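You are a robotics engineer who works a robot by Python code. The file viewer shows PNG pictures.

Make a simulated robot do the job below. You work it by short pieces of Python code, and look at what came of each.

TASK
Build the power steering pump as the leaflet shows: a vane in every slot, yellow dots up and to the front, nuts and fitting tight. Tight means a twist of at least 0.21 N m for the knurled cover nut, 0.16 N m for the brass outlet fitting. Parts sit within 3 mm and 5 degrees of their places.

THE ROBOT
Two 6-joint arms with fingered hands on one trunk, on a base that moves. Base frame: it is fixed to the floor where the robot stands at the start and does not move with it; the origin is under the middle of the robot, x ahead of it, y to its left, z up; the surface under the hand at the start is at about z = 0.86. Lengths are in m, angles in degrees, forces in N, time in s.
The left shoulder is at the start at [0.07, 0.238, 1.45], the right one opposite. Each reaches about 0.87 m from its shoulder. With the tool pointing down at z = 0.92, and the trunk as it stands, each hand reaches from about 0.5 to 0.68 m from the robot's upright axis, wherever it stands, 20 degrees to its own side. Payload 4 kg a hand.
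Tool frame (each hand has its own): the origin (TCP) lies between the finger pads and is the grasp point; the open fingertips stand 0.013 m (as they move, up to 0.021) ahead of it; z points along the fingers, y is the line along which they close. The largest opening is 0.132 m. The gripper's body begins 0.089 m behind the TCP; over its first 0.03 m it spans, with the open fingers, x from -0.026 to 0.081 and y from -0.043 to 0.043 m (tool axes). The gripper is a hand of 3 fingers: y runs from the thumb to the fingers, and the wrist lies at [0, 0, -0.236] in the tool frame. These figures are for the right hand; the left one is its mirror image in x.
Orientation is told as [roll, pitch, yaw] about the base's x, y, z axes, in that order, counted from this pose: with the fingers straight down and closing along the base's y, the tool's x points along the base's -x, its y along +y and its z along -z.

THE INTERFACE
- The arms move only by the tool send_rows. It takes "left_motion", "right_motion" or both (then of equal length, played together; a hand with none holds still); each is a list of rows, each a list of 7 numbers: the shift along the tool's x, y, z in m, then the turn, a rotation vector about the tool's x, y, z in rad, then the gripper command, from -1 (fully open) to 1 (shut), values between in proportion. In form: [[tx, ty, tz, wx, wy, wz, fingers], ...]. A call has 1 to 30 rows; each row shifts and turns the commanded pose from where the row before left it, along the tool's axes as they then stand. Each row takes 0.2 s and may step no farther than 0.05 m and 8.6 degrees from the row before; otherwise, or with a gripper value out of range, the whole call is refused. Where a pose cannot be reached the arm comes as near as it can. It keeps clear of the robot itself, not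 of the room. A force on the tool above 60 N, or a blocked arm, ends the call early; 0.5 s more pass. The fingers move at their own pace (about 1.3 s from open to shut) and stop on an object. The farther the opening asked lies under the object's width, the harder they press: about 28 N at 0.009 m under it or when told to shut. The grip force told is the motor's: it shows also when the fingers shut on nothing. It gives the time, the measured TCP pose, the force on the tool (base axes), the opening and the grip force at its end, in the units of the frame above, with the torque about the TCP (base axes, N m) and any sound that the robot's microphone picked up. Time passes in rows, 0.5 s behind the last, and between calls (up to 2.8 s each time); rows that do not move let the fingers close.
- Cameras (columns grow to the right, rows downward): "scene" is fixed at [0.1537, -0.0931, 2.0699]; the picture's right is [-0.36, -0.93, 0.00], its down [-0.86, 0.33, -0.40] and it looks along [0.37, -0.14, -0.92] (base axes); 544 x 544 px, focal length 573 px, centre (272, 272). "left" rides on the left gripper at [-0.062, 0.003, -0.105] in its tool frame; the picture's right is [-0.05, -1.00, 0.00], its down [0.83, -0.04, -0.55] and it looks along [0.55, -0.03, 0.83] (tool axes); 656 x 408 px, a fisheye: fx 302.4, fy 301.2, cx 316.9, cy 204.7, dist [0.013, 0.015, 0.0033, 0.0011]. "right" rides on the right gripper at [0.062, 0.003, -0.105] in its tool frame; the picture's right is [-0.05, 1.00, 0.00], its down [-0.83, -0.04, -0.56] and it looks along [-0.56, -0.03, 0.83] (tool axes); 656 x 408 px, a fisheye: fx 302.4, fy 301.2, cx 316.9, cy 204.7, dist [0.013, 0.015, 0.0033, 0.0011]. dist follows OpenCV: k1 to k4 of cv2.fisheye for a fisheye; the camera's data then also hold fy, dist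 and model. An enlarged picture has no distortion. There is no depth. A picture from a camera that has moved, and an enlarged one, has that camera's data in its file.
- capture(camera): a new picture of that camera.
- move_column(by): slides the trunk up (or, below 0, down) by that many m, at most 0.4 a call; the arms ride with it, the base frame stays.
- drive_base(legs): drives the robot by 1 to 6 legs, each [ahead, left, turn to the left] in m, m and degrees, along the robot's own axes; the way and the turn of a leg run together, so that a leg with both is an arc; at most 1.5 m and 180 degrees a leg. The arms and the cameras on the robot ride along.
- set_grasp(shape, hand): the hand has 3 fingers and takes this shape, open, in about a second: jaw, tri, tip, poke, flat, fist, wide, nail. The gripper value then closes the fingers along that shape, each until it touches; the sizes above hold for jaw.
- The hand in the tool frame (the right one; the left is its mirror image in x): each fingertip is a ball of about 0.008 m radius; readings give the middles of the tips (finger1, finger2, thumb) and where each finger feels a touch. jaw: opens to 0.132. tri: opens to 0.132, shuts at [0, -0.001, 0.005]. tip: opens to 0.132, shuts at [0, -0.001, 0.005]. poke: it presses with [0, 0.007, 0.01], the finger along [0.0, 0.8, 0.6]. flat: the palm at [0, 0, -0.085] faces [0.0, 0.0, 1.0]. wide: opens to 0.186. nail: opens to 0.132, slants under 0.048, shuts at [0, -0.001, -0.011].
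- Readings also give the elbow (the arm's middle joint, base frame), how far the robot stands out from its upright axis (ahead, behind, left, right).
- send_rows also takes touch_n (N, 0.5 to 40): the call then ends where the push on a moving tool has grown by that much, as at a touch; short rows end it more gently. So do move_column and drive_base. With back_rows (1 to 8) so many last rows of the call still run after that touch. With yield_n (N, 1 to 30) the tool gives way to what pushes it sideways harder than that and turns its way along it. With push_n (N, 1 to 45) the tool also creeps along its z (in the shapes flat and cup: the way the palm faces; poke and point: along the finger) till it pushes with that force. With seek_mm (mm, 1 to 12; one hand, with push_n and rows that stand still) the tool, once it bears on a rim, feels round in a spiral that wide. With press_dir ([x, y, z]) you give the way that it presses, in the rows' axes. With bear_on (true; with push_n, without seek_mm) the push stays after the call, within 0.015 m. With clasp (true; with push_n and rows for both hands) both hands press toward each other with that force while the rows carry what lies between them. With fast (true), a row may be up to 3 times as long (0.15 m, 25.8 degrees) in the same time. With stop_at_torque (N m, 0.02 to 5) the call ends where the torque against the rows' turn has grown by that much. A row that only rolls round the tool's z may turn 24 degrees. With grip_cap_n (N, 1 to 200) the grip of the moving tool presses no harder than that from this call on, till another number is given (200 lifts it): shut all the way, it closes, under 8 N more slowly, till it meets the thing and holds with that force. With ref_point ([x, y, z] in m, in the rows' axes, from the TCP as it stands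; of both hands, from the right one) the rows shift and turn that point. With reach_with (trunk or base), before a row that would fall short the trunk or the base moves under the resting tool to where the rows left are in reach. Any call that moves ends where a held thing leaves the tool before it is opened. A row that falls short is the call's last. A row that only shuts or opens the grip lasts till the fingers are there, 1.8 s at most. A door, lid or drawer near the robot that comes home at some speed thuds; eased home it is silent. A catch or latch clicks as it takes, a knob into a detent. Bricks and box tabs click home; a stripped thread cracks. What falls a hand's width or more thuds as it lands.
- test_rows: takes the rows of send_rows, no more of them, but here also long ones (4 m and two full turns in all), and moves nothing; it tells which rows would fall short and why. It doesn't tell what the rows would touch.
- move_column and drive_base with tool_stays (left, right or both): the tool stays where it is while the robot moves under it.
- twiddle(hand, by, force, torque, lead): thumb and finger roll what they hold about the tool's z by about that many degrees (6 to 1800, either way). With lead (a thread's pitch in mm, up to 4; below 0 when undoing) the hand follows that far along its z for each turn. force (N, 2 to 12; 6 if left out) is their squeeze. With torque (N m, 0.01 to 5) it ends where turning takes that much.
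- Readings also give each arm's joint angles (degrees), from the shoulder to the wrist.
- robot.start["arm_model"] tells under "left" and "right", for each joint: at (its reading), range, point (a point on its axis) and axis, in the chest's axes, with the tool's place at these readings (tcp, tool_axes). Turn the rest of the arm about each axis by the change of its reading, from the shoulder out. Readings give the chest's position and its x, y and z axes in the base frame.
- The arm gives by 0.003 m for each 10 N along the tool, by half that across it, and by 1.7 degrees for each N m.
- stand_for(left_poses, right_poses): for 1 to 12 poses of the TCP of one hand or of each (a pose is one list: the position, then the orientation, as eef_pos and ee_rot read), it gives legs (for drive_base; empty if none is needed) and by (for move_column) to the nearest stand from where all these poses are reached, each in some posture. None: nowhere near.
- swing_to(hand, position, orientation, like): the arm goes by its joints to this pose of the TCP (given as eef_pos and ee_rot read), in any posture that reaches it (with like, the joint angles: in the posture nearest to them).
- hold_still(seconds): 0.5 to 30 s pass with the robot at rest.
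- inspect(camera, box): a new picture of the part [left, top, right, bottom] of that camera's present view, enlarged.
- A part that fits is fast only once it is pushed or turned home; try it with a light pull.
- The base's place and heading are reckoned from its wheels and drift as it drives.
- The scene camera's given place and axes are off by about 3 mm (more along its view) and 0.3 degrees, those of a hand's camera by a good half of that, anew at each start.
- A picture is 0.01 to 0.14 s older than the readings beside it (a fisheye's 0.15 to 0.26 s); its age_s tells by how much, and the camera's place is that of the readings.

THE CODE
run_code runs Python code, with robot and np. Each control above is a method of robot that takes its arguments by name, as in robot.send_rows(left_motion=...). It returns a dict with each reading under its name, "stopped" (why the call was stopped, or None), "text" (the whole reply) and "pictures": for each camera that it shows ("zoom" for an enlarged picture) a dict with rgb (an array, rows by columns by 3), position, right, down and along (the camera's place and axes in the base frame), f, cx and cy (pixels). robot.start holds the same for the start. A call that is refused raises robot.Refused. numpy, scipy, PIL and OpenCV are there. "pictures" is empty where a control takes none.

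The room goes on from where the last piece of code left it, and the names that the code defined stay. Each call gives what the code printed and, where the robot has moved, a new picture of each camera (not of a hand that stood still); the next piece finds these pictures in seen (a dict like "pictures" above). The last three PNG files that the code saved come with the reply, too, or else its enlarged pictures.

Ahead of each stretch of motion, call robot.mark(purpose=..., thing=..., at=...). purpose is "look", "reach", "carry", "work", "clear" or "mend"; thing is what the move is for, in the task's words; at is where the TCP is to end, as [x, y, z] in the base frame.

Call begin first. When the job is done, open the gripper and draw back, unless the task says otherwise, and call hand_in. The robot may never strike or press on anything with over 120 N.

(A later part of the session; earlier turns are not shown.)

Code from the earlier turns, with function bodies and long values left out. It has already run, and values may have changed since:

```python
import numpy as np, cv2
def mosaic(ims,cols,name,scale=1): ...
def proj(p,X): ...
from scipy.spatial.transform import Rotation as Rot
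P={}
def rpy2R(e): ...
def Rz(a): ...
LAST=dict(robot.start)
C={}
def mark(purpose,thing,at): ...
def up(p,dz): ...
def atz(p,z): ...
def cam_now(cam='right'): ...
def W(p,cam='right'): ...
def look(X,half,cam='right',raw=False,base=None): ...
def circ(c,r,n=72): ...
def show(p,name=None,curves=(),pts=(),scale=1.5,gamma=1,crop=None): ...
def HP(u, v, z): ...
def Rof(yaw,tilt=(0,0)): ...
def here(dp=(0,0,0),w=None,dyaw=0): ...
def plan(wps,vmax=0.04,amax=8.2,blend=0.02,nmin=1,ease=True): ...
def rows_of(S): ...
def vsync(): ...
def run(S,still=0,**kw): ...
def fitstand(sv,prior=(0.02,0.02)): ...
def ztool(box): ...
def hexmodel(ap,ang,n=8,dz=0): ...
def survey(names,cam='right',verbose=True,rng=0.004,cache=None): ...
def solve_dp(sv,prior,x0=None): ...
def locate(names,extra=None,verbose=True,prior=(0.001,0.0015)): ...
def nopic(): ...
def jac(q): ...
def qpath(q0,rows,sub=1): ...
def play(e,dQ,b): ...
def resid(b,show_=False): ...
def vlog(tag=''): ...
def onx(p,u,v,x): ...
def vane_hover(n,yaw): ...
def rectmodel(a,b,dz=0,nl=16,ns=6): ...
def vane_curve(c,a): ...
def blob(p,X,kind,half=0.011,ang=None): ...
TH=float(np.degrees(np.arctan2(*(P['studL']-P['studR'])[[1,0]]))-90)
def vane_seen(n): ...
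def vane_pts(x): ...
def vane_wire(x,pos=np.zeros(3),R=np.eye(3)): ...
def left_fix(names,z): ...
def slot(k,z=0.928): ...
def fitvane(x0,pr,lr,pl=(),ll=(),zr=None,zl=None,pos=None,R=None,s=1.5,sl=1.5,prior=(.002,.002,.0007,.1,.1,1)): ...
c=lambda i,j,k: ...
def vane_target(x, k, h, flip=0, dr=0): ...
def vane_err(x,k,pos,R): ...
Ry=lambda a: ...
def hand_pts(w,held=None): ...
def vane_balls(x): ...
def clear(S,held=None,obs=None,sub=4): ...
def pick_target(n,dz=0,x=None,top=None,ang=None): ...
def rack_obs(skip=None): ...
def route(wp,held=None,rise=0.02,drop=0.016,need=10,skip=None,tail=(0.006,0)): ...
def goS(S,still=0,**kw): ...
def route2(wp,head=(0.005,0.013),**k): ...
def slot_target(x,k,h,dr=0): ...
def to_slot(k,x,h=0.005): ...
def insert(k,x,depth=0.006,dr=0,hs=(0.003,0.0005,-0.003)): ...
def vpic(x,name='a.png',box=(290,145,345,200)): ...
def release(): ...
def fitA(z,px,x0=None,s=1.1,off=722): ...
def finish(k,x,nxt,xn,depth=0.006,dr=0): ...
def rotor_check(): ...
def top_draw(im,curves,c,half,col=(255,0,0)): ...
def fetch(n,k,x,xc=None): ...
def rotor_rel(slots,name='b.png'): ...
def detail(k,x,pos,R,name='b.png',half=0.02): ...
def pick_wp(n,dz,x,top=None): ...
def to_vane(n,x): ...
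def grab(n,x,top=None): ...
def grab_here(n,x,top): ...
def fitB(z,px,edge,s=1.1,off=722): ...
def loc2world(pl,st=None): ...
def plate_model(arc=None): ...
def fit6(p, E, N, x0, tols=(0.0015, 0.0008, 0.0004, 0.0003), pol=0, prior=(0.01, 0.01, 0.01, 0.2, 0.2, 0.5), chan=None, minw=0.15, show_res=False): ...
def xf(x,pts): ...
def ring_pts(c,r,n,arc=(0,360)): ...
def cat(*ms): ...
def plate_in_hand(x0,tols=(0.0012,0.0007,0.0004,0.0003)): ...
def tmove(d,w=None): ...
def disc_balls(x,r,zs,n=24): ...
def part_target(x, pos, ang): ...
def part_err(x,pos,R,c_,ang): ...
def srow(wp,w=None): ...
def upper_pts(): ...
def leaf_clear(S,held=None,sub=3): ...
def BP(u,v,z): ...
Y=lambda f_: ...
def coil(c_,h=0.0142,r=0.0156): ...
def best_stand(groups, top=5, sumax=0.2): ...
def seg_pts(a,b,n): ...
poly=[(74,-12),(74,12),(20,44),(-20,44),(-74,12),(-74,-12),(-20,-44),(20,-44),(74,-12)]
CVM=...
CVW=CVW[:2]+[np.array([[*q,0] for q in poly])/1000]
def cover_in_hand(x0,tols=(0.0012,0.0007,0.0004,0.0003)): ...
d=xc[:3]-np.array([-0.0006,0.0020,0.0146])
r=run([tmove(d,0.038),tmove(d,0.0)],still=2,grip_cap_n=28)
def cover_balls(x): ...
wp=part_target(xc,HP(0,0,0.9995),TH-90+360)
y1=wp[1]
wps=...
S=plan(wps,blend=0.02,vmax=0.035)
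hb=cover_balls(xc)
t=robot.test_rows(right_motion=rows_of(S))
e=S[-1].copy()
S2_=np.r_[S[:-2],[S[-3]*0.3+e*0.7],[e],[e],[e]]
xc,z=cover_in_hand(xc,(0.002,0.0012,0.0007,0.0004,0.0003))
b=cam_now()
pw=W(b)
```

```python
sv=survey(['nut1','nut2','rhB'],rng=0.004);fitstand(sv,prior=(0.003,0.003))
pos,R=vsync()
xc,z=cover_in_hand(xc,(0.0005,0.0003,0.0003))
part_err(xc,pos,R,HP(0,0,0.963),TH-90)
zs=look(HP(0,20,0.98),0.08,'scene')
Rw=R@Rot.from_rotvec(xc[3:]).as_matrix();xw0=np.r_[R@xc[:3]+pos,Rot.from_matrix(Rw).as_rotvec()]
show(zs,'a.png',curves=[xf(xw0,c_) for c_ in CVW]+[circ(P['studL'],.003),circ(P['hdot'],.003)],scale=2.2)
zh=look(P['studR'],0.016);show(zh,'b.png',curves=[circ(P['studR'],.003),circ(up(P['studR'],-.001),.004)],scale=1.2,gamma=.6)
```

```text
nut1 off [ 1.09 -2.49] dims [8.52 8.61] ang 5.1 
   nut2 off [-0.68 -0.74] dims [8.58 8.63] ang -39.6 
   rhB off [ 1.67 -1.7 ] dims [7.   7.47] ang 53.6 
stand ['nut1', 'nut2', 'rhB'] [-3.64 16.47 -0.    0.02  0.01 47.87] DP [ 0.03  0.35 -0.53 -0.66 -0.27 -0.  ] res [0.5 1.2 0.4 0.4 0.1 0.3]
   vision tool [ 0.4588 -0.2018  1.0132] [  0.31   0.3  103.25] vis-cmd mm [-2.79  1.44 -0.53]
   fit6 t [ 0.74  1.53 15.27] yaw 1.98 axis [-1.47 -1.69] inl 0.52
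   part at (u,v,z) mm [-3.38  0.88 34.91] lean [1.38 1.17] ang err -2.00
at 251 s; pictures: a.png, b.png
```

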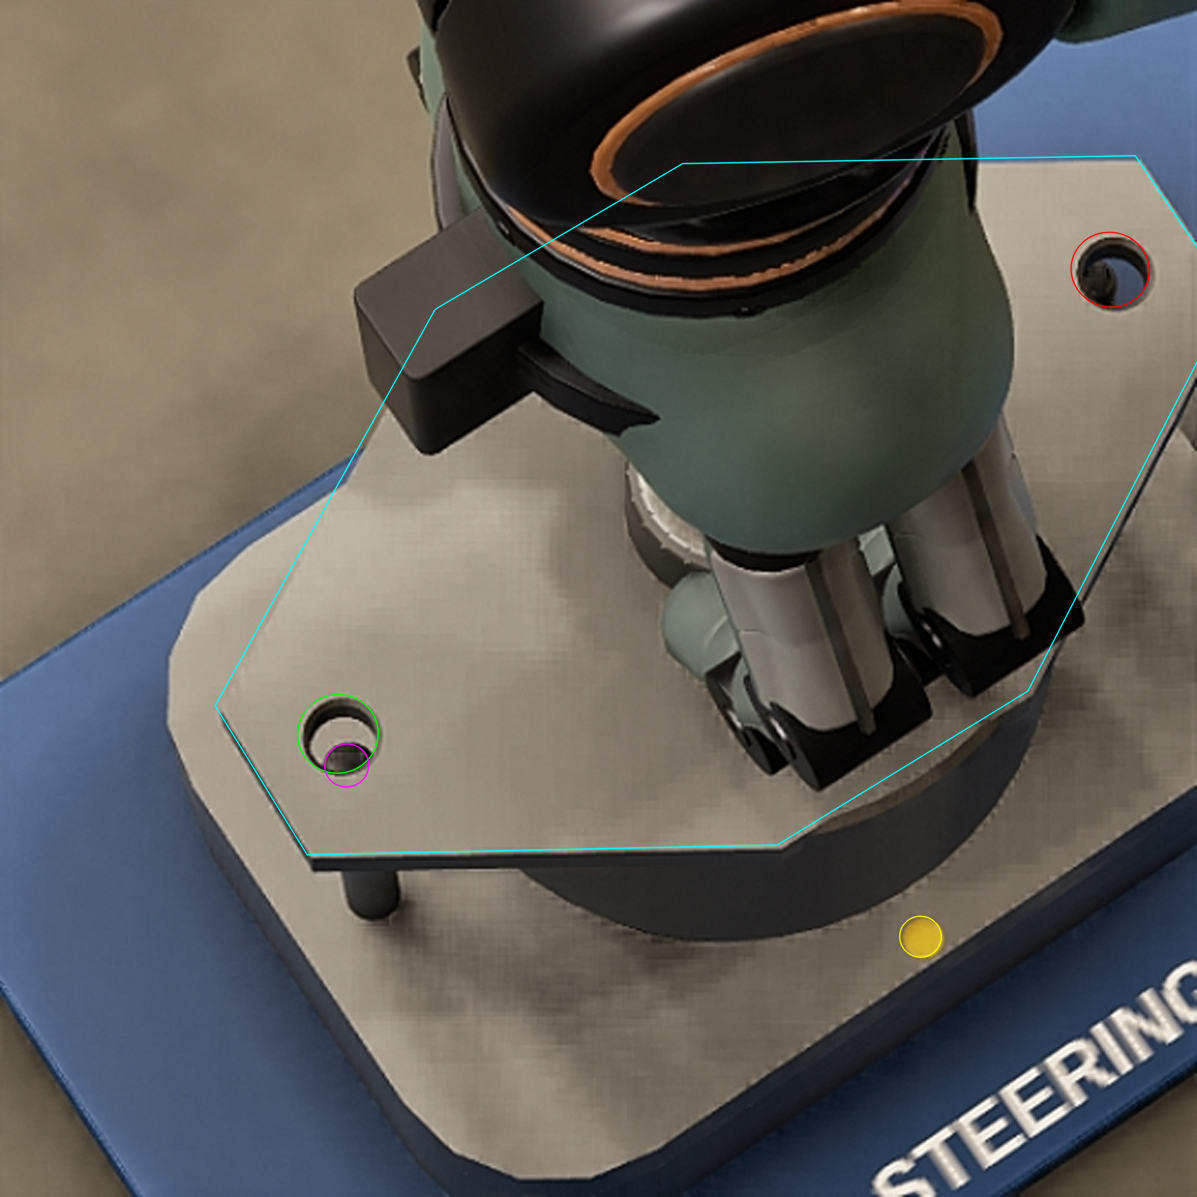

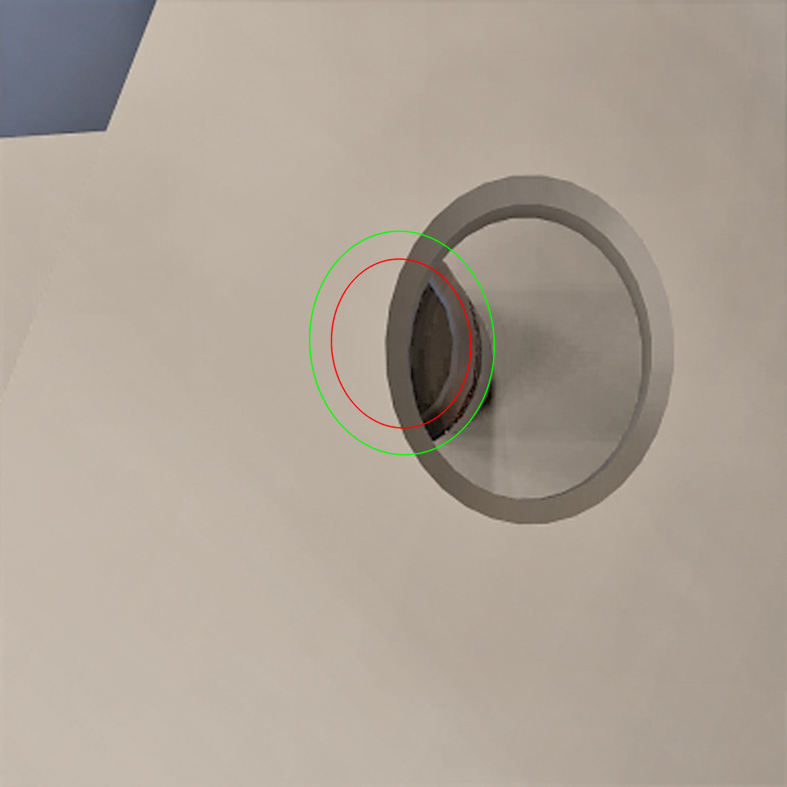

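```python
zraw=look(P['studR'],0.016,raw=True);q=proj(W(zraw),P['studR'])+np.array([-18,9])/1.2
sv['studR']=(zraw,q);fitstand(sv,prior=(0.003,0.003));pos,R=vsync()
part_err(xc,pos,R,HP(0,0,0.963),TH-90)
Rw=R@Rot.from_rotvec(xc[3:]).as_matrix();xw0=np.r_[R@xc[:3]+pos,Rot.from_matrix(Rw).as_rotvec()]
zs=look(HP(0,0,0.99),0.09,'scene')
xs,g=fit6(zs,*CVM,xw0,tols=(0.001,0.0006,0.0004),prior=(.005,.005,.0003,.002,.002,.002))
print((Rz(-TH)@(xs[:3]-xw0[:3])*1000).round(2))
show(zs,'a.png',curves=[xf(xw0,c_) for c_ in CVW]+[circ(P['studL'],.003),circ(P['hdot'],.003),circ(P['studR'],.003)],scale=2.2)
```

```text
stand ['nut1', 'nut2', 'rhB', 'studR'] [-4.21 16.15 -0.    0.02  0.01 46.56] DP [ 0.02  0.36 -0.55 -1.07 -0.87 -0.41] res [0.1 1.2 0.  0.7 0.9 0.4 0.8 0.8]
   vision tool [ 0.4583 -0.2021  1.0132] [  0.27   0.28 103.17] vis-cmd mm [-2.71  1.5  -0.47]
   part at (u,v,z) mm [-3.93  0.73 34.96] lean [1.43 1.19] ang err -2.07
   fit6 t [ 456.65 -203.39  997.99] yaw -78.83 axis [1.07 1.46] inl 0.52
[-0.33 -0.09  0.03]
at 251 s; pictures: a.png
```

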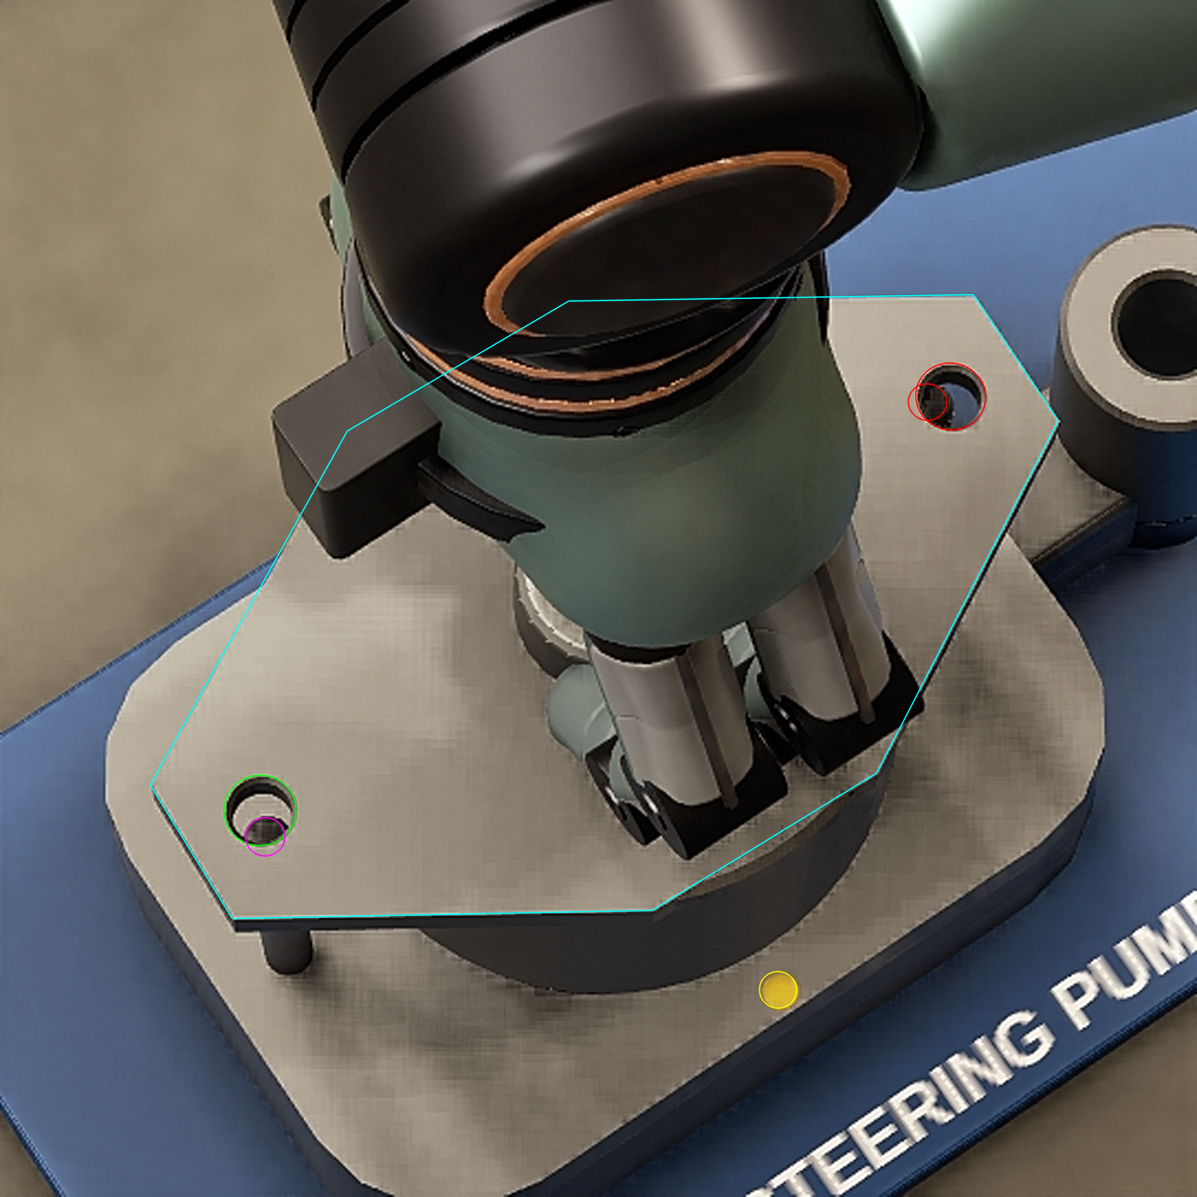

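```python
seat=HP(0.15,0.3,0.963)
S=[srow(part_target(xc,up(seat,h),TH+270)) for h in(0.0355,0.0345,0.032,0.028,0.024,0.020,0.016,0.012,0.008,0.004,0.001,-0.002)]
mark('carry','cover',S[-2][:3]);r=run(S,still=2,touch_n=4)
locate(['studR','nut1','nut2','rhB','studL']);pos,R=vlog('cover down')
xc,z=cover_in_hand(xc,(0.0015,0.001,0.0005,0.0003));part_err(xc,pos,R,HP(0,0,0.963),TH-90)
mosaic([show(z,curves=[xf(xc,c_) for c_ in CVW],scale=1.3),show(look(HP(0,0,0.95),0.09,'scene'),scale=1.56)],2,'a.png')
```

```text
t 254.4 stop: stopped in row 13 (right hand): the force on the tool changed by as much as was asked; the commanded pose now lies on the row's line, as far along as the tool got | pos [0.4688, -0.219, 0.9791] rot [1.8, 1.3, 102.7] F [-0.8, -0.2, -2.4] T [0.0, -0.05, 0.02] w 0.022 gf 27.6 q [-30.4, 26.8, 0.0, 126.8, 23.9, -95.1, -112.1]
    right_touch: [[0.0096, 0.0139, 0.0052], [-0.0088, 0.0129, 0.0052], [0.0016, -0.0128, 0.0026]]
    right joints allow a turn about the tool's z of: [280.0, -60.0]
    stopped in row 13 (right hand): the force on the tool changed by as much as was asked; the commanded pose now lies on the row's line, as far along as the tool got
   world [ 0.4655 -0.202   0.9791] yaw 105.35 tilt [-1.73  1.39] | meas-cmd mm [ 2.83 -0.86  2.9 ] dyaw 0.09 dtilt [0.14 0.15]
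   locate {'studR': 0.3, 'nut1': 1.3, 'nut2': 0.4, 'rhB': 1.3, 'studL': 0.1} DP [ 0.59 -0.58  0.46 -0.66  0.51 -2.14]
   vision tool [ 0.4628 -0.2013  0.9784] [  1.71   1.42 105.46] vis-cmd mm [-2.63  0.61 -0.74]
   fit6 t [ 0.79  1.44 15.22] yaw 2.13 axis [-1.7  -1.86] inl 0.43
   part at (u,v,z) mm [ 0.38 -0.02  0.21] lean [0.14 0.29] ang err 0.02
at 254 s; pictures: scene, right, a.png
```

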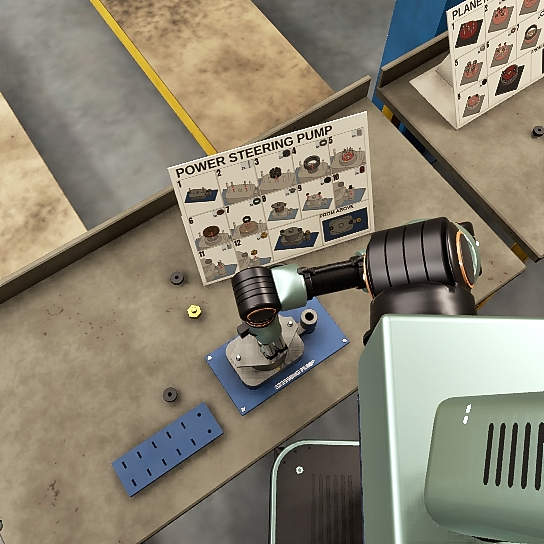

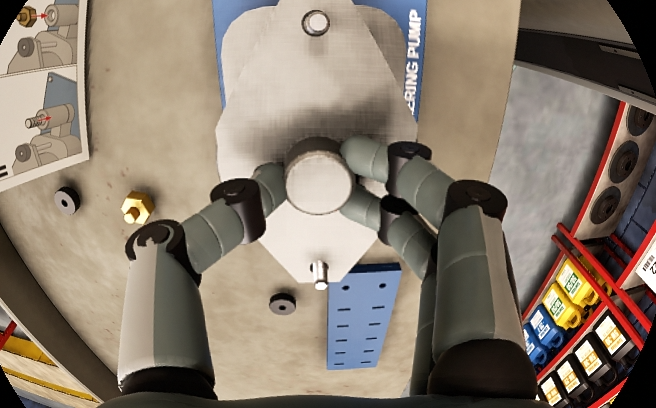

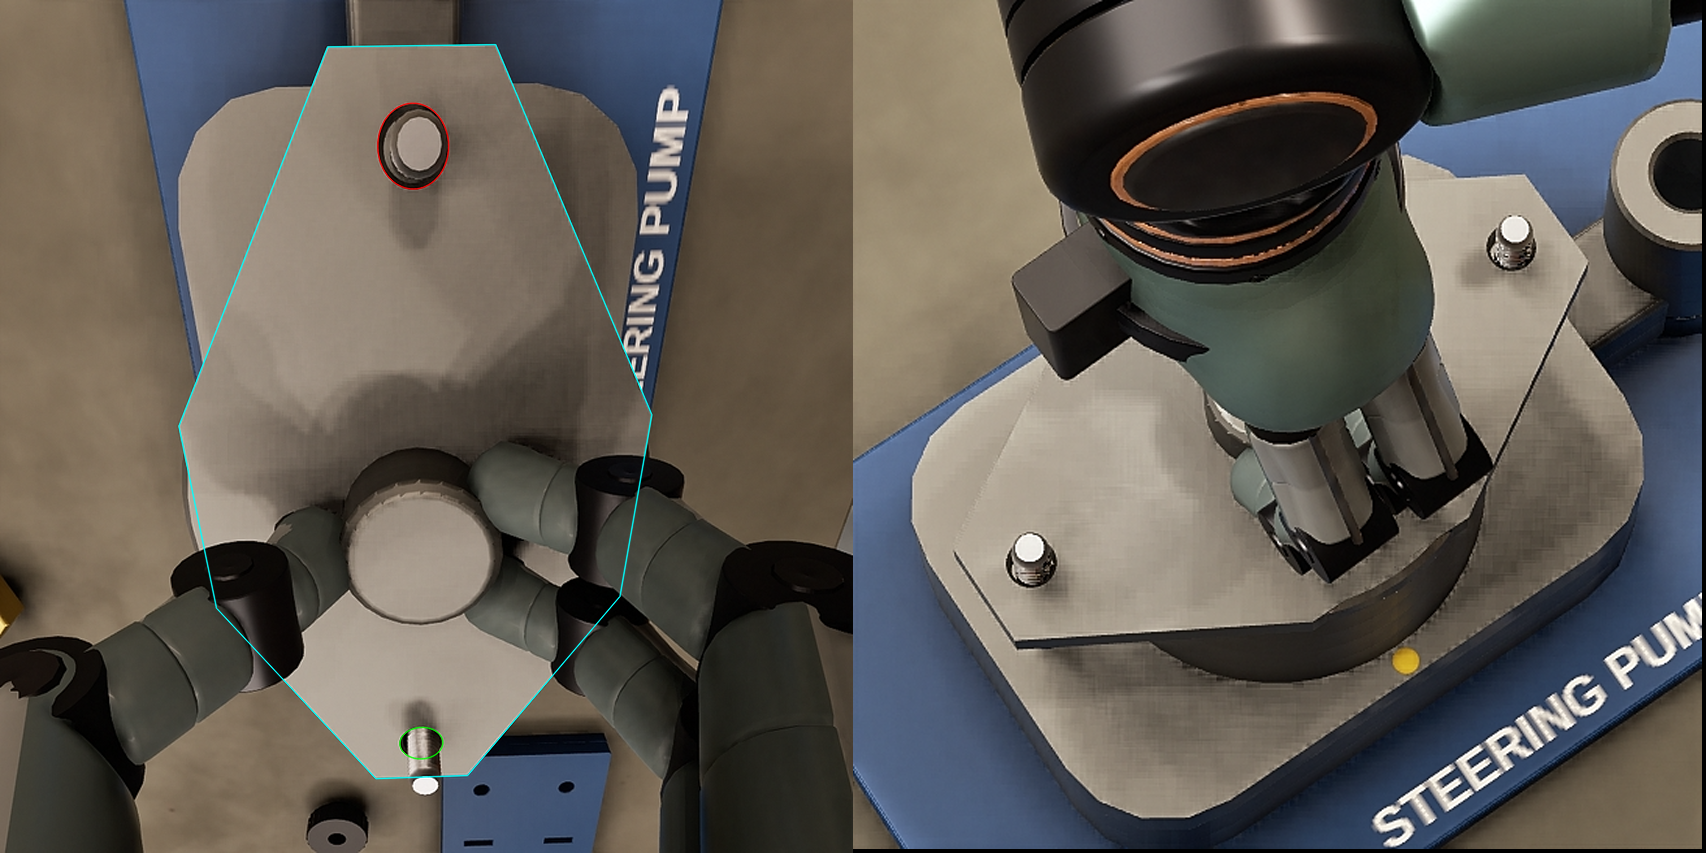

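```python
ims=[]
for n in('nut1','nut2'):
    c_=P[n];ims.append(show(look(up(c_,-0.007),0.022),curves=[circ(c_,.014),circ(c_,.00428),circ(atz(c_,0.8587),.014)],scale=1.1,gamma=.5))
ims.append(show(look(up(P['fit'],-0.015),0.026),scale=1.1,gamma=.7))
ims.append(show(look(up(P['nut1'],-0.007),0.022,'left'),scale=1.1,gamma=.5))
ims.append(show(look(up(P['fit'],-0.015),0.026,'left'),scale=1.1,gamma=.7))
ims.append(show(look(up(P['studL'],-0.007),0.014),scale=1.1,gamma=.8))
mosaic(ims,3,'a.png')
```

```text
at 254 s; pictures: none, as the robot has not moved
```

```python
mosaic(ims,3,'a.png',scale=0.85)
```

```text
at 254 s; pictures: a.png
```

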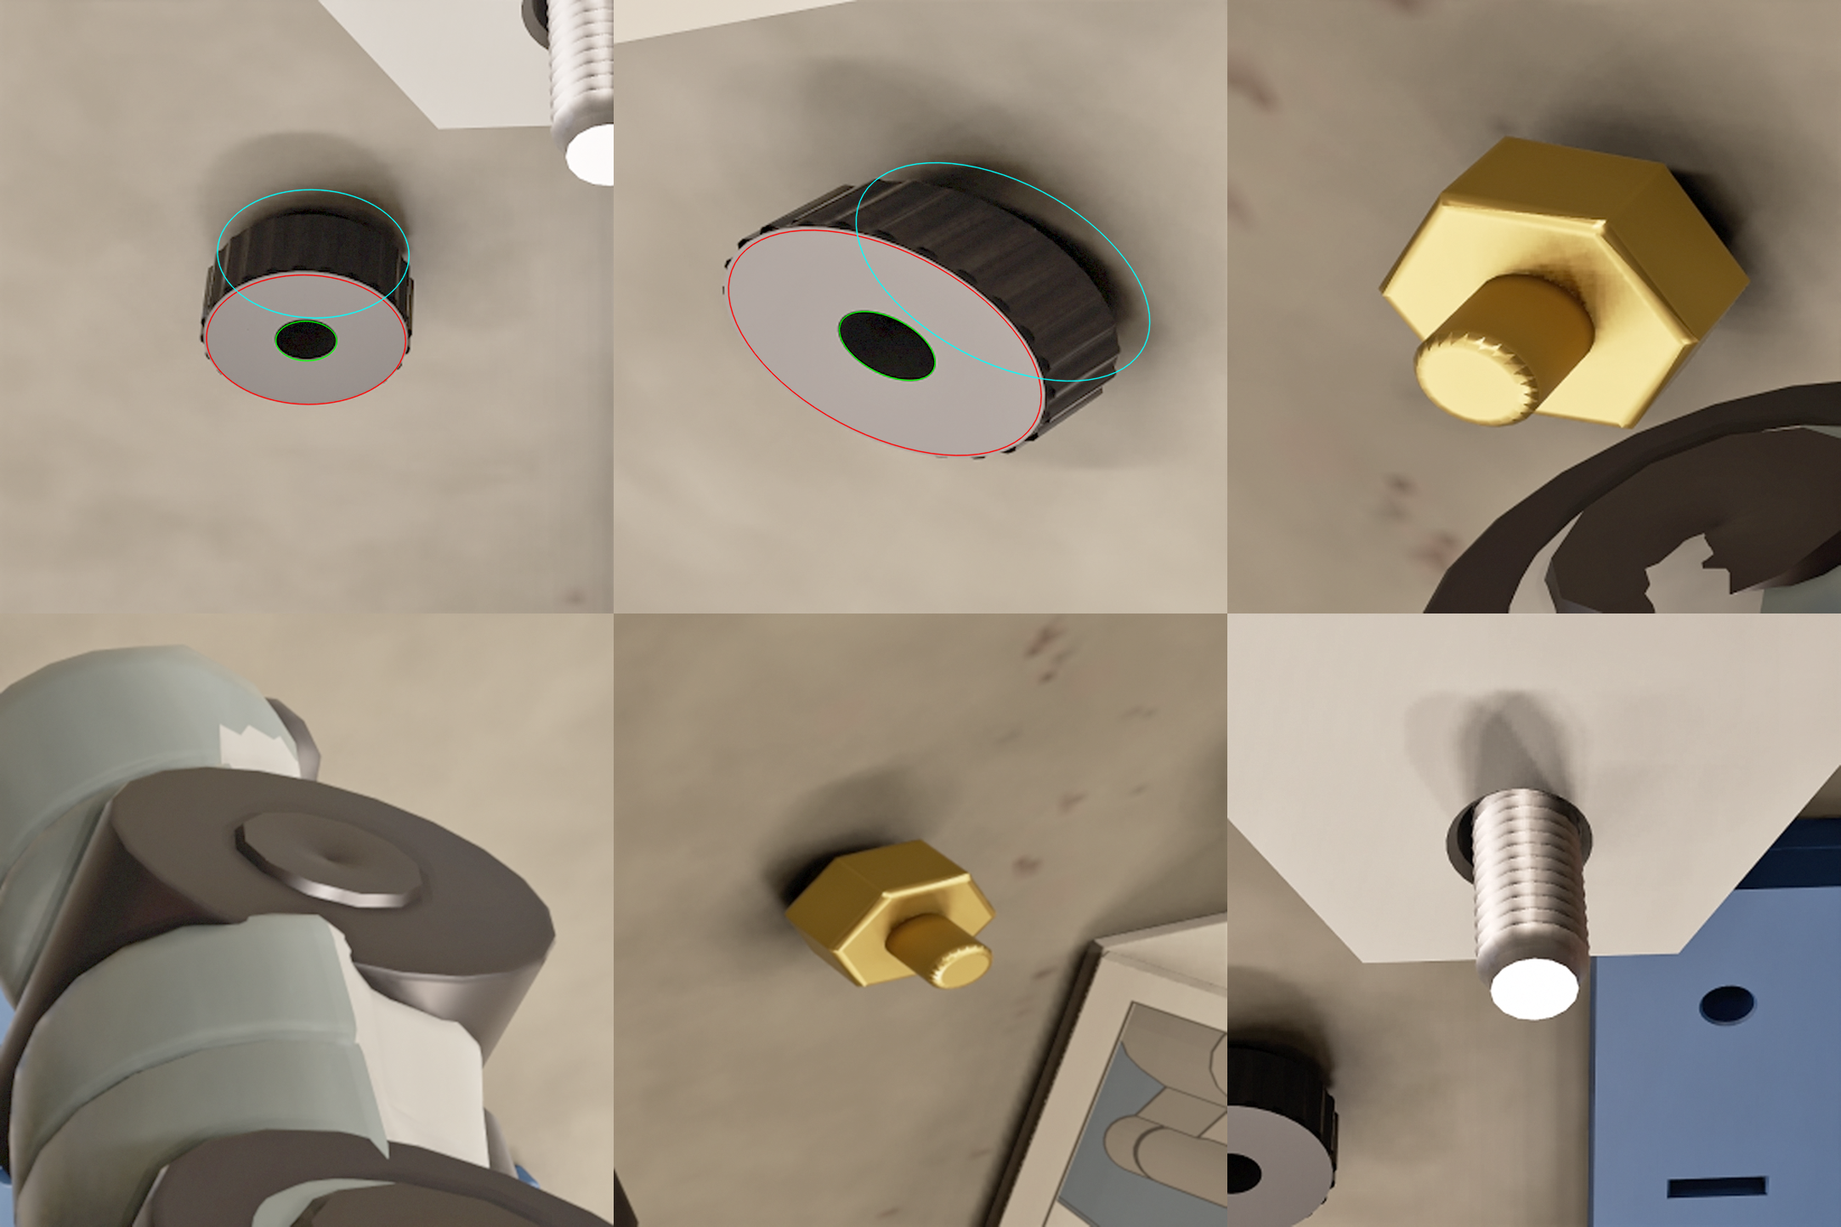

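```python
OBS={'studL':(P['studL'],.004),'studR':(P['studR'],.004),'valve':(P['valve'],.019),'cboss':(HP(0,0,0.981),.015),'cup':(HP(0,0,0.9632),.048),'flL':(HP(0,55,0.9632),.023),'flR':(HP(0,-55,0.9632),.023),'fit':(P['fit'],.017)}
GN=np.array([-0.0004,0.0015,0.001])
mark('clear','cover',up(C['p'],0.025));r=run([here(w=0.04)])
tg=up(P['nut1'],0.003)-Rof(105)@GN
wps=[(atz(C['p'],1.008),105,0.045,(0,0)),(HP(20,120,1.0),),(atz(tg,0.925),),(tg,)]
S=plan(wps,blend=0.025);print(len(S),clear(S[1:],sub=1),S.round(3))
mark('reach','cover nut',tg);goS(S,still=2)
NUTM=cat(ring_pts((0,0,0),.00428,40),ring_pts((0,0,0),.0143,72))
NUTW=[circ(np.zeros(3),.00428),circ(np.zeros(3),.0143),circ(np.array([0,0,.011]),.0148)]
def nut_in_hand(x0,tols=(0.002,0.001,0.0005,0.0003),prior=(.01,.01,.002,.05,.05,.001)):
    z=ztool([265,125,375,235]);x,g=fit6(z,*NUTM,x0,tols=tols,pol=np.r_[np.ones(40),np.zeros(72)],prior=prior);return x,z
xn,z=nut_in_hand(np.r_[GN+[0,0,0.003],0,0,0],prior=(.01,.01,.002,.005,.005,.001))
show(z,'a.png',curves=[xf(xn,c_) for c_ in NUTW],scale=1.4,gamma=.6)
```

```text
t 255.7 stop: None | pos [0.4685, -0.2188, 0.9792] rot [1.8, 1.3, 102.7] F [-0.4, -0.2, 0.1] T [0.0, 0.01, 0.02] w 0.0399 gf 0.1 q [-30.3, 26.7, 0.0, 126.8, 23.9, -95.1, -112.2]
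    right joints allow a turn about the tool's z of: [280.0, -60.0]
    meanF [-0.3, -0.05, -0.18]
   world [ 0.4651 -0.2018  0.9792] yaw 105.35 tilt [-1.73  1.39] | meas-cmd mm [ 2.32 -0.42  0.84] dyaw -0.09 dtilt [0.1  0.12]
9 {'studL': 14.7, 'studR': 80.7, 'valve': 129.9, 'cboss': 18.0, 'cup': 28.2, 'flL': 25.7, 'flR': 62.4, 'fit': 124.0} [[  0.463  -0.199   1.001 105.108   0.044  -0.452   0.314]
 [  0.46   -0.163   1.005 105.      0.045   0.      0.   ]
 [  0.457  -0.126   1.003 105.      0.045   0.      0.   ]
 [  0.454  -0.088   0.998 105.      0.045   0.      0.   ]
 [  0.453  -0.056   0.98  105.      0.045   0.      0.   ]
 [  0.453  -0.026   0.956 105.      0.045   0.      0.   ]
 [  0.452   0.002   0.932 105.      0.045   0.      0.   ]
 [  0.452   0.013   0.897 105.      0.045   0.      0.   ]
 [  0.452   0.013   0.878 105.      0.045   0.      0.   ]]
t 258.7 stop: None | pos [0.4683, -0.0036, 0.8794] rot [0.2, 0.1, 102.1] F [-0.2, -0.1, 0.5] T [-0.01, -0.03, 0.03] w 0.046 gf 0.0 q [6.0, -3.1, 0.0, 79.2, -3.0, -85.2, -126.7]
    right joints allow a turn about the tool's z of: [300.0, -40.0]
    meanF [-0.09, 0.2, -0.14]
   world [0.4549 0.0132 0.8794] yaw 104.77 tilt [-0.15  0.17] | meas-cmd mm [2.7  0.25 1.66] dyaw -0.23 dtilt [-0.15  0.17]
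   fit6 t [-0.2   1.48  3.55] yaw -0.00 axis [-0.19 -0.12] inl 0.80
at 259 s; pictures: scene, right, a.png
```

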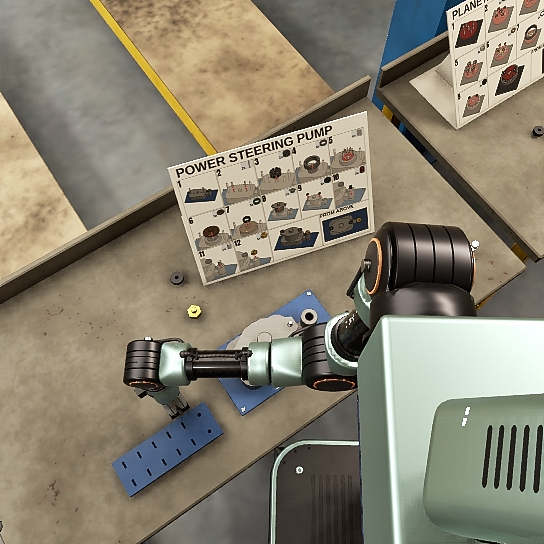

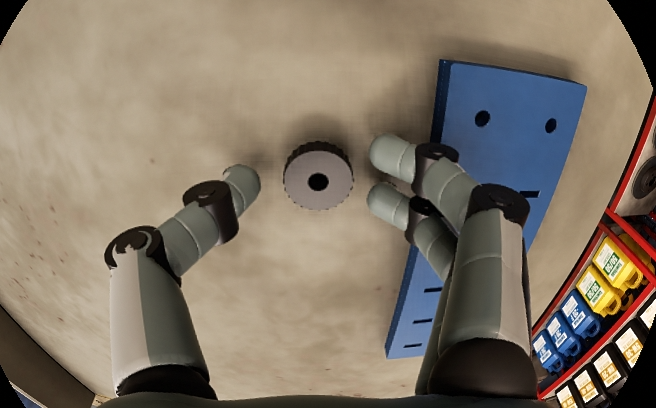

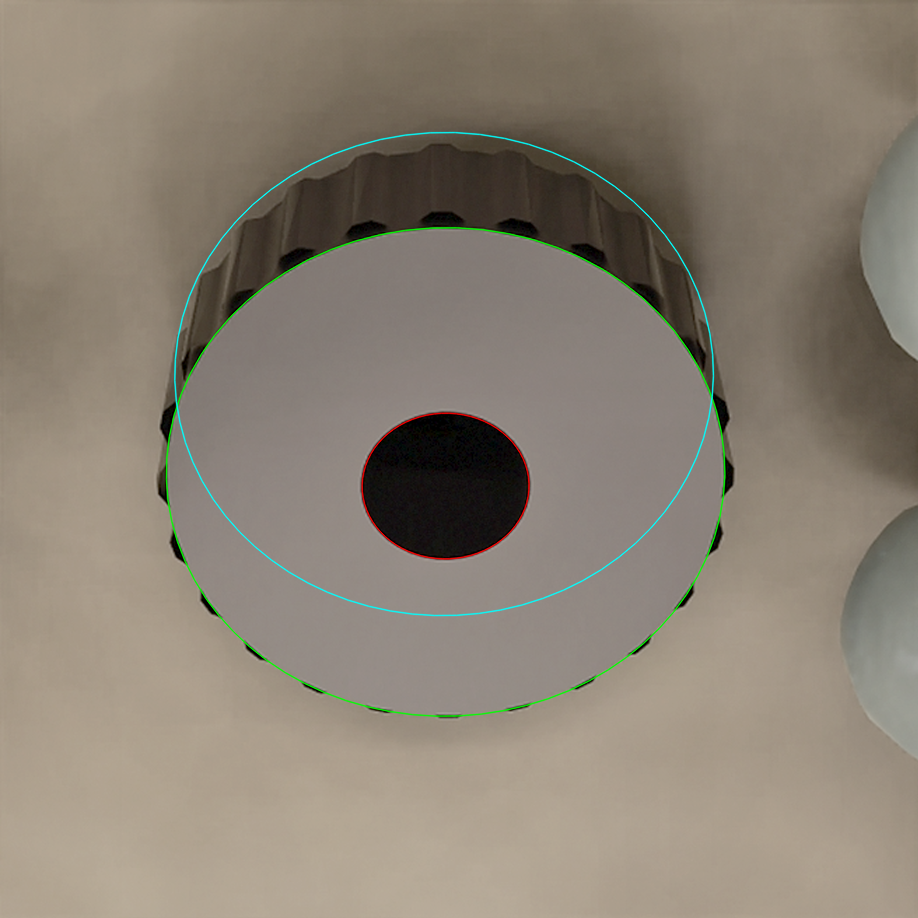

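```python
d=xn[:3]-np.array([-0.0004,0.0014,0.0008])
mark('reach','cover nut',tmove(d)[:3])
r=run([tmove(d,0.038),tmove(d,0.0)],still=2,grip_cap_n=8);print(r['right_fingertips'])
xn,z=nut_in_hand(np.r_[-0.0004,0.0014,0.0008,0,0,0],tols=(0.0012,0.0007,0.0004,0.0003),prior=(.01,.01,.001,.005,.005,.001))
NH=0.015
tg=up(P['studL'],0.005+NH)-Rof(105)@xn[:3]
wps=[(up(C['p'],0.04),105,None,(0,0)),(HP(15,130,0.995),),(up(tg,0.008),),(tg,)]
S=plan(wps,blend=0.025);S[:,4]=0;hb=disc_balls(xn,.015,(.002,.013));print(len(S),clear(S,hb))
mark('carry','cover nut',tg);goS(S,still=2);print(LAST['right_fingertips'])
xn,z=nut_in_hand(xn,tols=(0.0012,0.0007,0.0004,0.0003))
show(z,'a.png',curves=[xf(xn,c_) for c_ in NUTW],scale=1.4,gamma=.6)
locate(['hdot','studR','valve','bNL','bFL','bNR','bFR','rhA','rhB','nut2']);pos,R=vlog('nut1 hover')
```

```text
t 260.6 stop: None | pos [0.4698, -0.0045, 0.8759] rot [0.2, 0.1, 102.1] F [-0.1, -1.0, -0.3] T [0.03, -0.02, 0.01] w 0.0217 gf 8.0 q [6.1, -3.0, 0.0, 78.5, -2.9, -84.6, -126.7]
    right_touch: [[0.0089, 0.0133, 0.0047], [-0.0081, 0.0132, 0.005], [-0.0003, -0.0125, 0.0039]]
    right joints allow a turn about the tool's z of: [300.0, -40.0]
    meanF [-0.17, -0.02, -0.08]
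   world [0.4565 0.0124 0.8759] yaw 104.77 tilt [-0.15  0.17] | meas-cmd mm [ 4.27 -0.37  0.91] dyaw -0.23 dtilt [-0.15  0.17]
[[0.0124, 0.018, 0.0053], [-0.0122, 0.0178, 0.0047], [-0.0007, -0.0205, 0.0039]]
   fit6 t [0.07 0.82 0.18] yaw 0.00 axis [ 0.2  -0.27] inl 0.74
7 {'studL': 7.9, 'studR': 100.0, 'valve': 146.3, 'cboss': 28.0, 'cup': 19.2, 'flL': 19.0, 'flR': 78.1, 'fit': 133.0}
t 262.7 stop: None | pos [0.4563, -0.1587, 0.9985] rot [0.1, 0.0, 102.1] F [0.6, -1.7, -1.1] T [-0.01, -0.06, 0.01] w 0.0216 gf 7.8 q [-20.4, 11.8, 0.0, 125.9, 11.5, -104.7, -120.2]
    right_touch: [[0.0083, 0.0116, 0.0052], [-0.0085, 0.0133, 0.0048], [-0.0003, -0.0128, 0.0037]]
    right joints allow a turn about the tool's z of: [290.0, -50.0]
    meanF [0.09, -0.37, -0.34]
   world [ 0.4502 -0.1423  0.9985] yaw 104.77 tilt [-0.02  0.1 ] | meas-cmd mm [2.68 0.16 1.02] dyaw -0.23 dtilt [-0.02  0.1 ]
[[0.0119, 0.0169, 0.005], [-0.0122, 0.0178, 0.0047], [-0.0007, -0.0205, 0.0039]]
   fit6 t [0.12 0.67 0.59] yaw -0.00 axis [-0.21 -1.18] inl 0.68
   locate {'bFL': 0.8, 'rhA': 0.2, 'nut2': 0.5} DP [ 0.88 -0.23 -0.34  0.33  0.12 -1.21]
   vision tool [ 0.4486 -0.1421  0.9977] [  0.09   0.05 104.84] vis-cmd mm [1.09 0.39 0.19]
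at 263 s; pictures: scene, right, a.png
```

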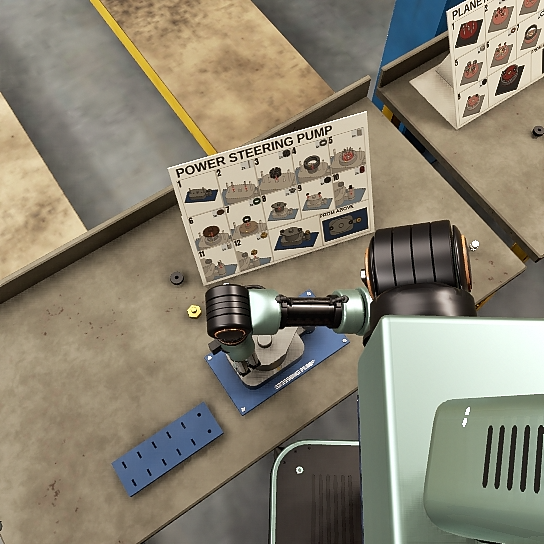

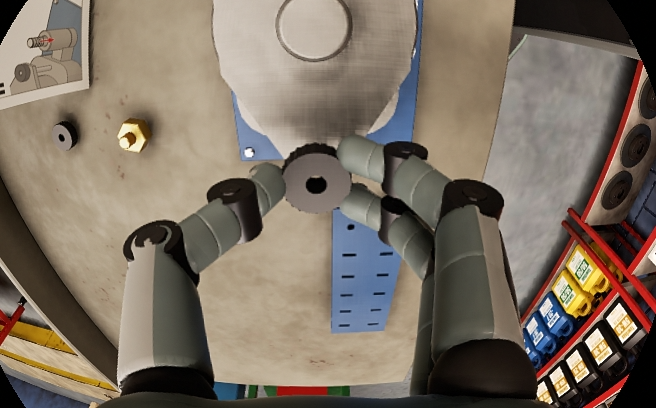

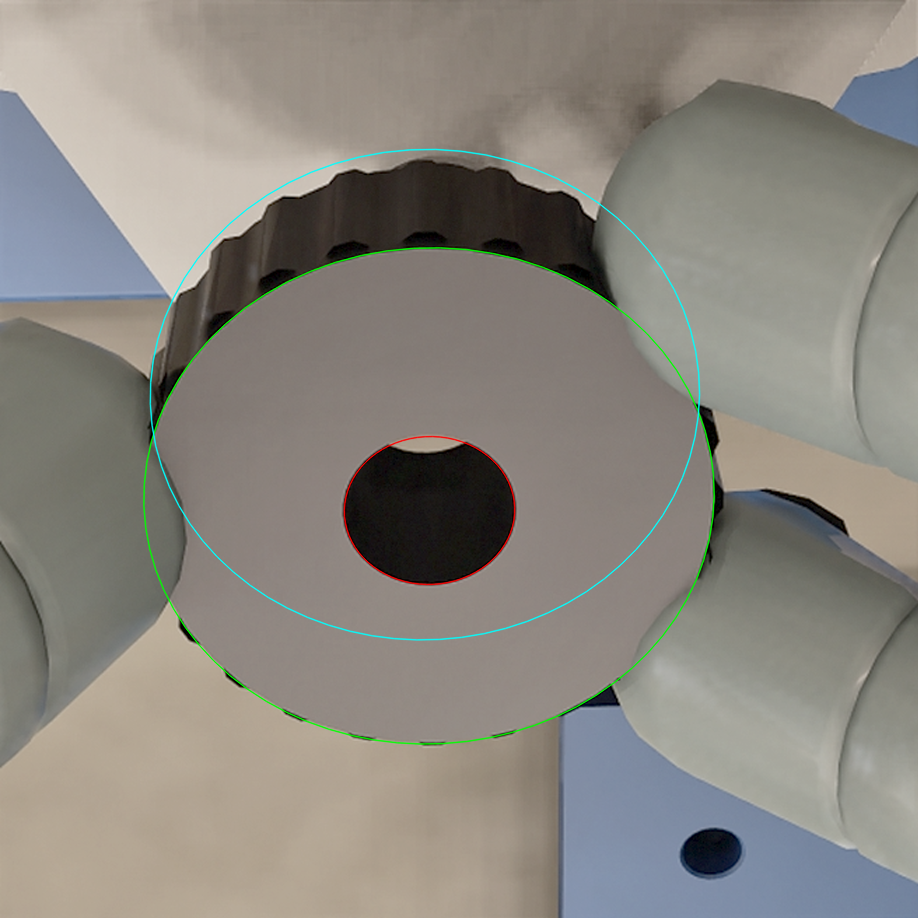

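```python
XCW=np.r_[HP(0.3,0,0.9632),Rot.from_matrix(rpy2R([0,0,TH+90])).as_rotvec()]
def cover_world(cam='right',x0=None,half=0.1,c_=None):
    zz=look(HP(0,0,0.963) if c_ is None else c_,half,cam);x,g=fit6(zz,*CVM,XCW if x0 is None else x0,tols=(0.001,0.0006,0.0004),prior=(.005,.005,.0002,.001,.001,.01))
    print('   cover by',cam,(Rz(-TH)@(x[:3]-HP(0,0,0.9632))*1000).round(2));return x,zz
xs,zs=cover_world('scene');xr,zr=cover_world('right',half=0.06,c_=HP(0,35,0.963))
mosaic([show(zs,curves=[xf(xs,c_) for c_ in CVW]+[circ(P['studR'],.003)],scale=1.6),show(zr,curves=[xf(xr,c_) for c_ in CVW],scale=1.3)],2,'a.png')
part_err(xn,pos,R,up(P['studL'],NH),105+180)
```

```text
fit6 t [ 461.44 -203.37  963.22] yaw -76.77 axis [ 0.26 -0.22] inl 0.20
   cover by scene [ 0.4  -0.44  0.02]
   fit6 t [ 461.35 -202.44  963.07] yaw -76.74 axis [ 0.25 -0.2 ] inl 0.16
   cover by right [ 0.53  0.49 -0.13]
   part at (u,v,z) mm [1.3  0.09 4.79] lean [1.08 0.19] ang err -0.15
at 263 s; pictures: a.png
```

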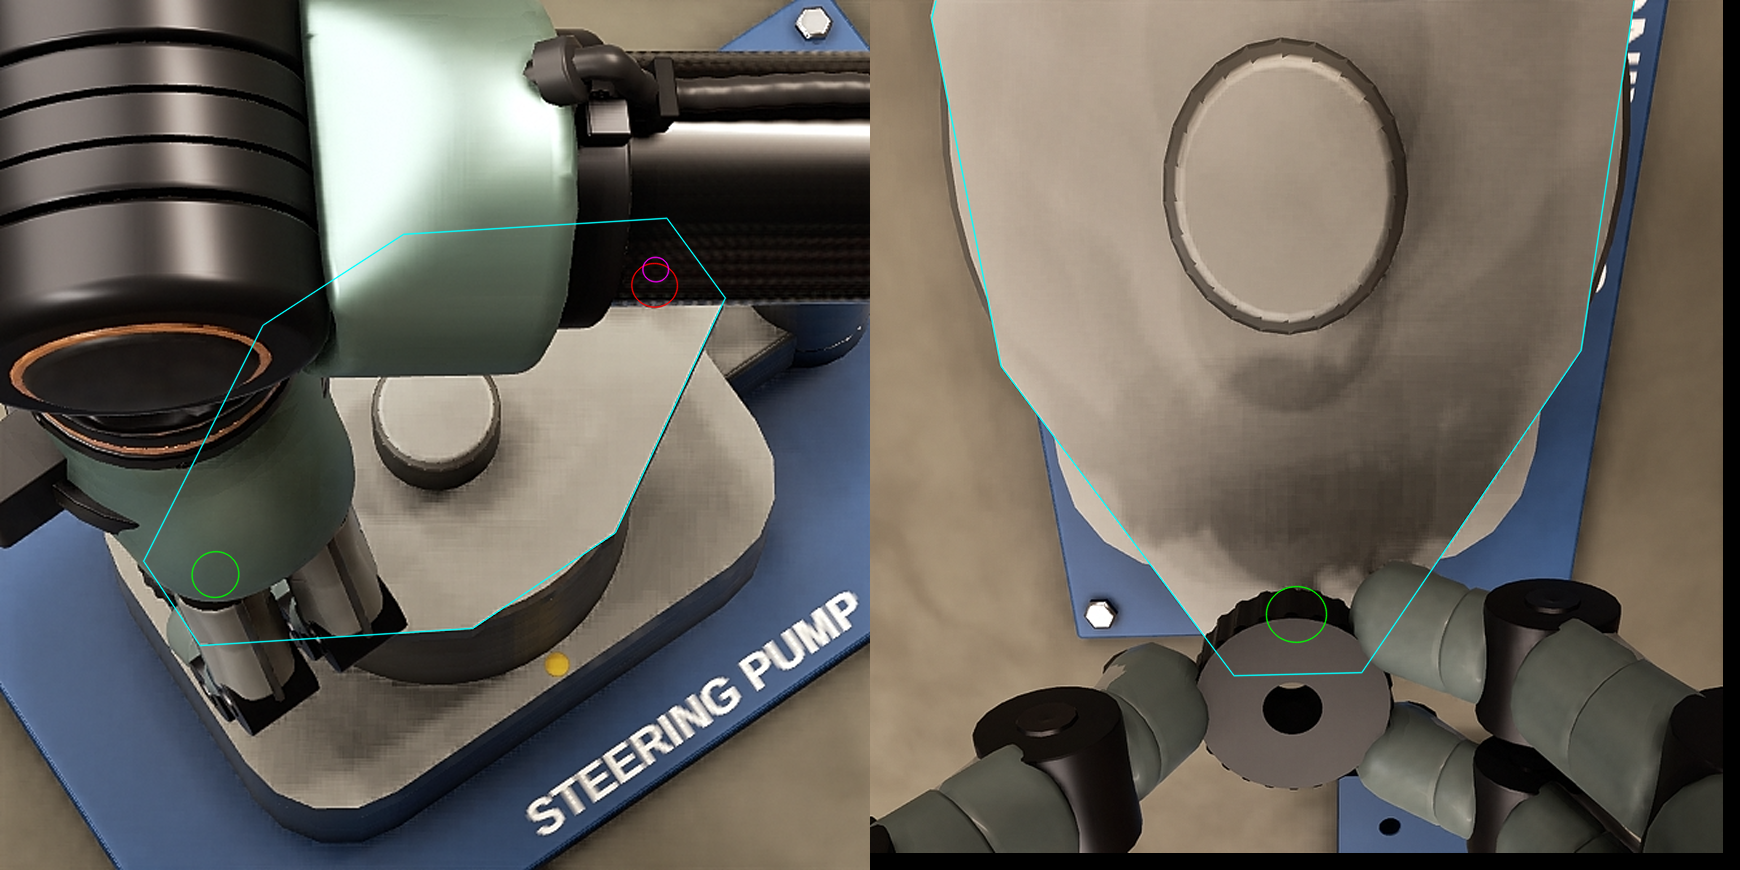

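```python
def nut_pose(stud,x,h,yaw=None):
    yaw=C['yaw'] if yaw is None else yaw
    bt=xf(x,[[0,0,0.012]])[0];bt[2]=x[2]+NH
    return np.r_[up(stud,h)-Rof(yaw)@bt,yaw,0,0,0]
st=P['studL']+Rz(TH)@np.array([0.0001,0.0003,0])
S=[nut_pose(st,xn,h) for h in(0.0035,0.0015,-0.0005,-0.0025,-0.0045,-0.007,-0.0095,-0.012,-0.0145)]
mark('carry','cover nut',S[-1][:3]);r=run(S,still=2,touch_n=2.5)
locate(['hdot','studR','valve','bNL','bFL','bNR','bFR','rhA','rhB','nut2']);pos,R=vlog('nut1 down')
xn,z=nut_in_hand(xn,tols=(0.0012,0.0007,0.0004,0.0003));part_err(xn,pos,R,up(P['studL'],NH),105+180)
show(z,'a.png',curves=[xf(xn,c_) for c_ in NUTW],scale=1.4,gamma=.6)
```

```text
t 264.9 stop: stopped in row 9 (right hand): the force on the tool changed by as much as was asked; the commanded pose now lies on the row's line, as far along as the tool got | pos [0.4553, -0.1593, 0.9857] rot [0.1, 0.0, 102.1] F [0.4, -1.0, 1.5] T [0.02, 0.04, 0.0] w 0.0213 gf 7.5 q [-21.0, 10.7, 0.0, 124.0, 10.3, -102.4, -121.2]
    right_touch: [[0.0079, 0.0121, 0.0047], [-0.0079, 0.0123, 0.0053], [0.0003, -0.0139, 0.0036]]
    right joints allow a turn about the tool's z of: [290.0, -50.0]
    stopped in row 9 (right hand): the force on the tool changed by as much as was asked; the commanded pose now lies on the row's line, as far along as the tool got
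   world [ 0.4492 -0.1429  0.9857] yaw 104.77 tilt [-0.02  0.1 ] | meas-cmd mm [ 2.06 -0.7   7.31] dyaw -0.08 dtilt [-0.02  0.1 ]
   locate {'bFL': 0.6, 'rhA': 0.6, 'nut2': 0.8} DP [-0.65  1.25  0.94 -0.14 -0.65 -2.94]
   vision tool [ 0.447  -0.1428  0.9844] [  0.08   0.02 104.87] vis-cmd mm [-2.19  0.1  -1.34]
   fit6 t [0.28 0.3  0.31] yaw -0.00 axis [-0.26 -0.24] inl 0.67
   part at (u,v,z) mm [-0.03 -0.45 -8.25] lean [0.16 0.24] ang err -0.13
at 265 s; pictures: scene, right, a.png
```

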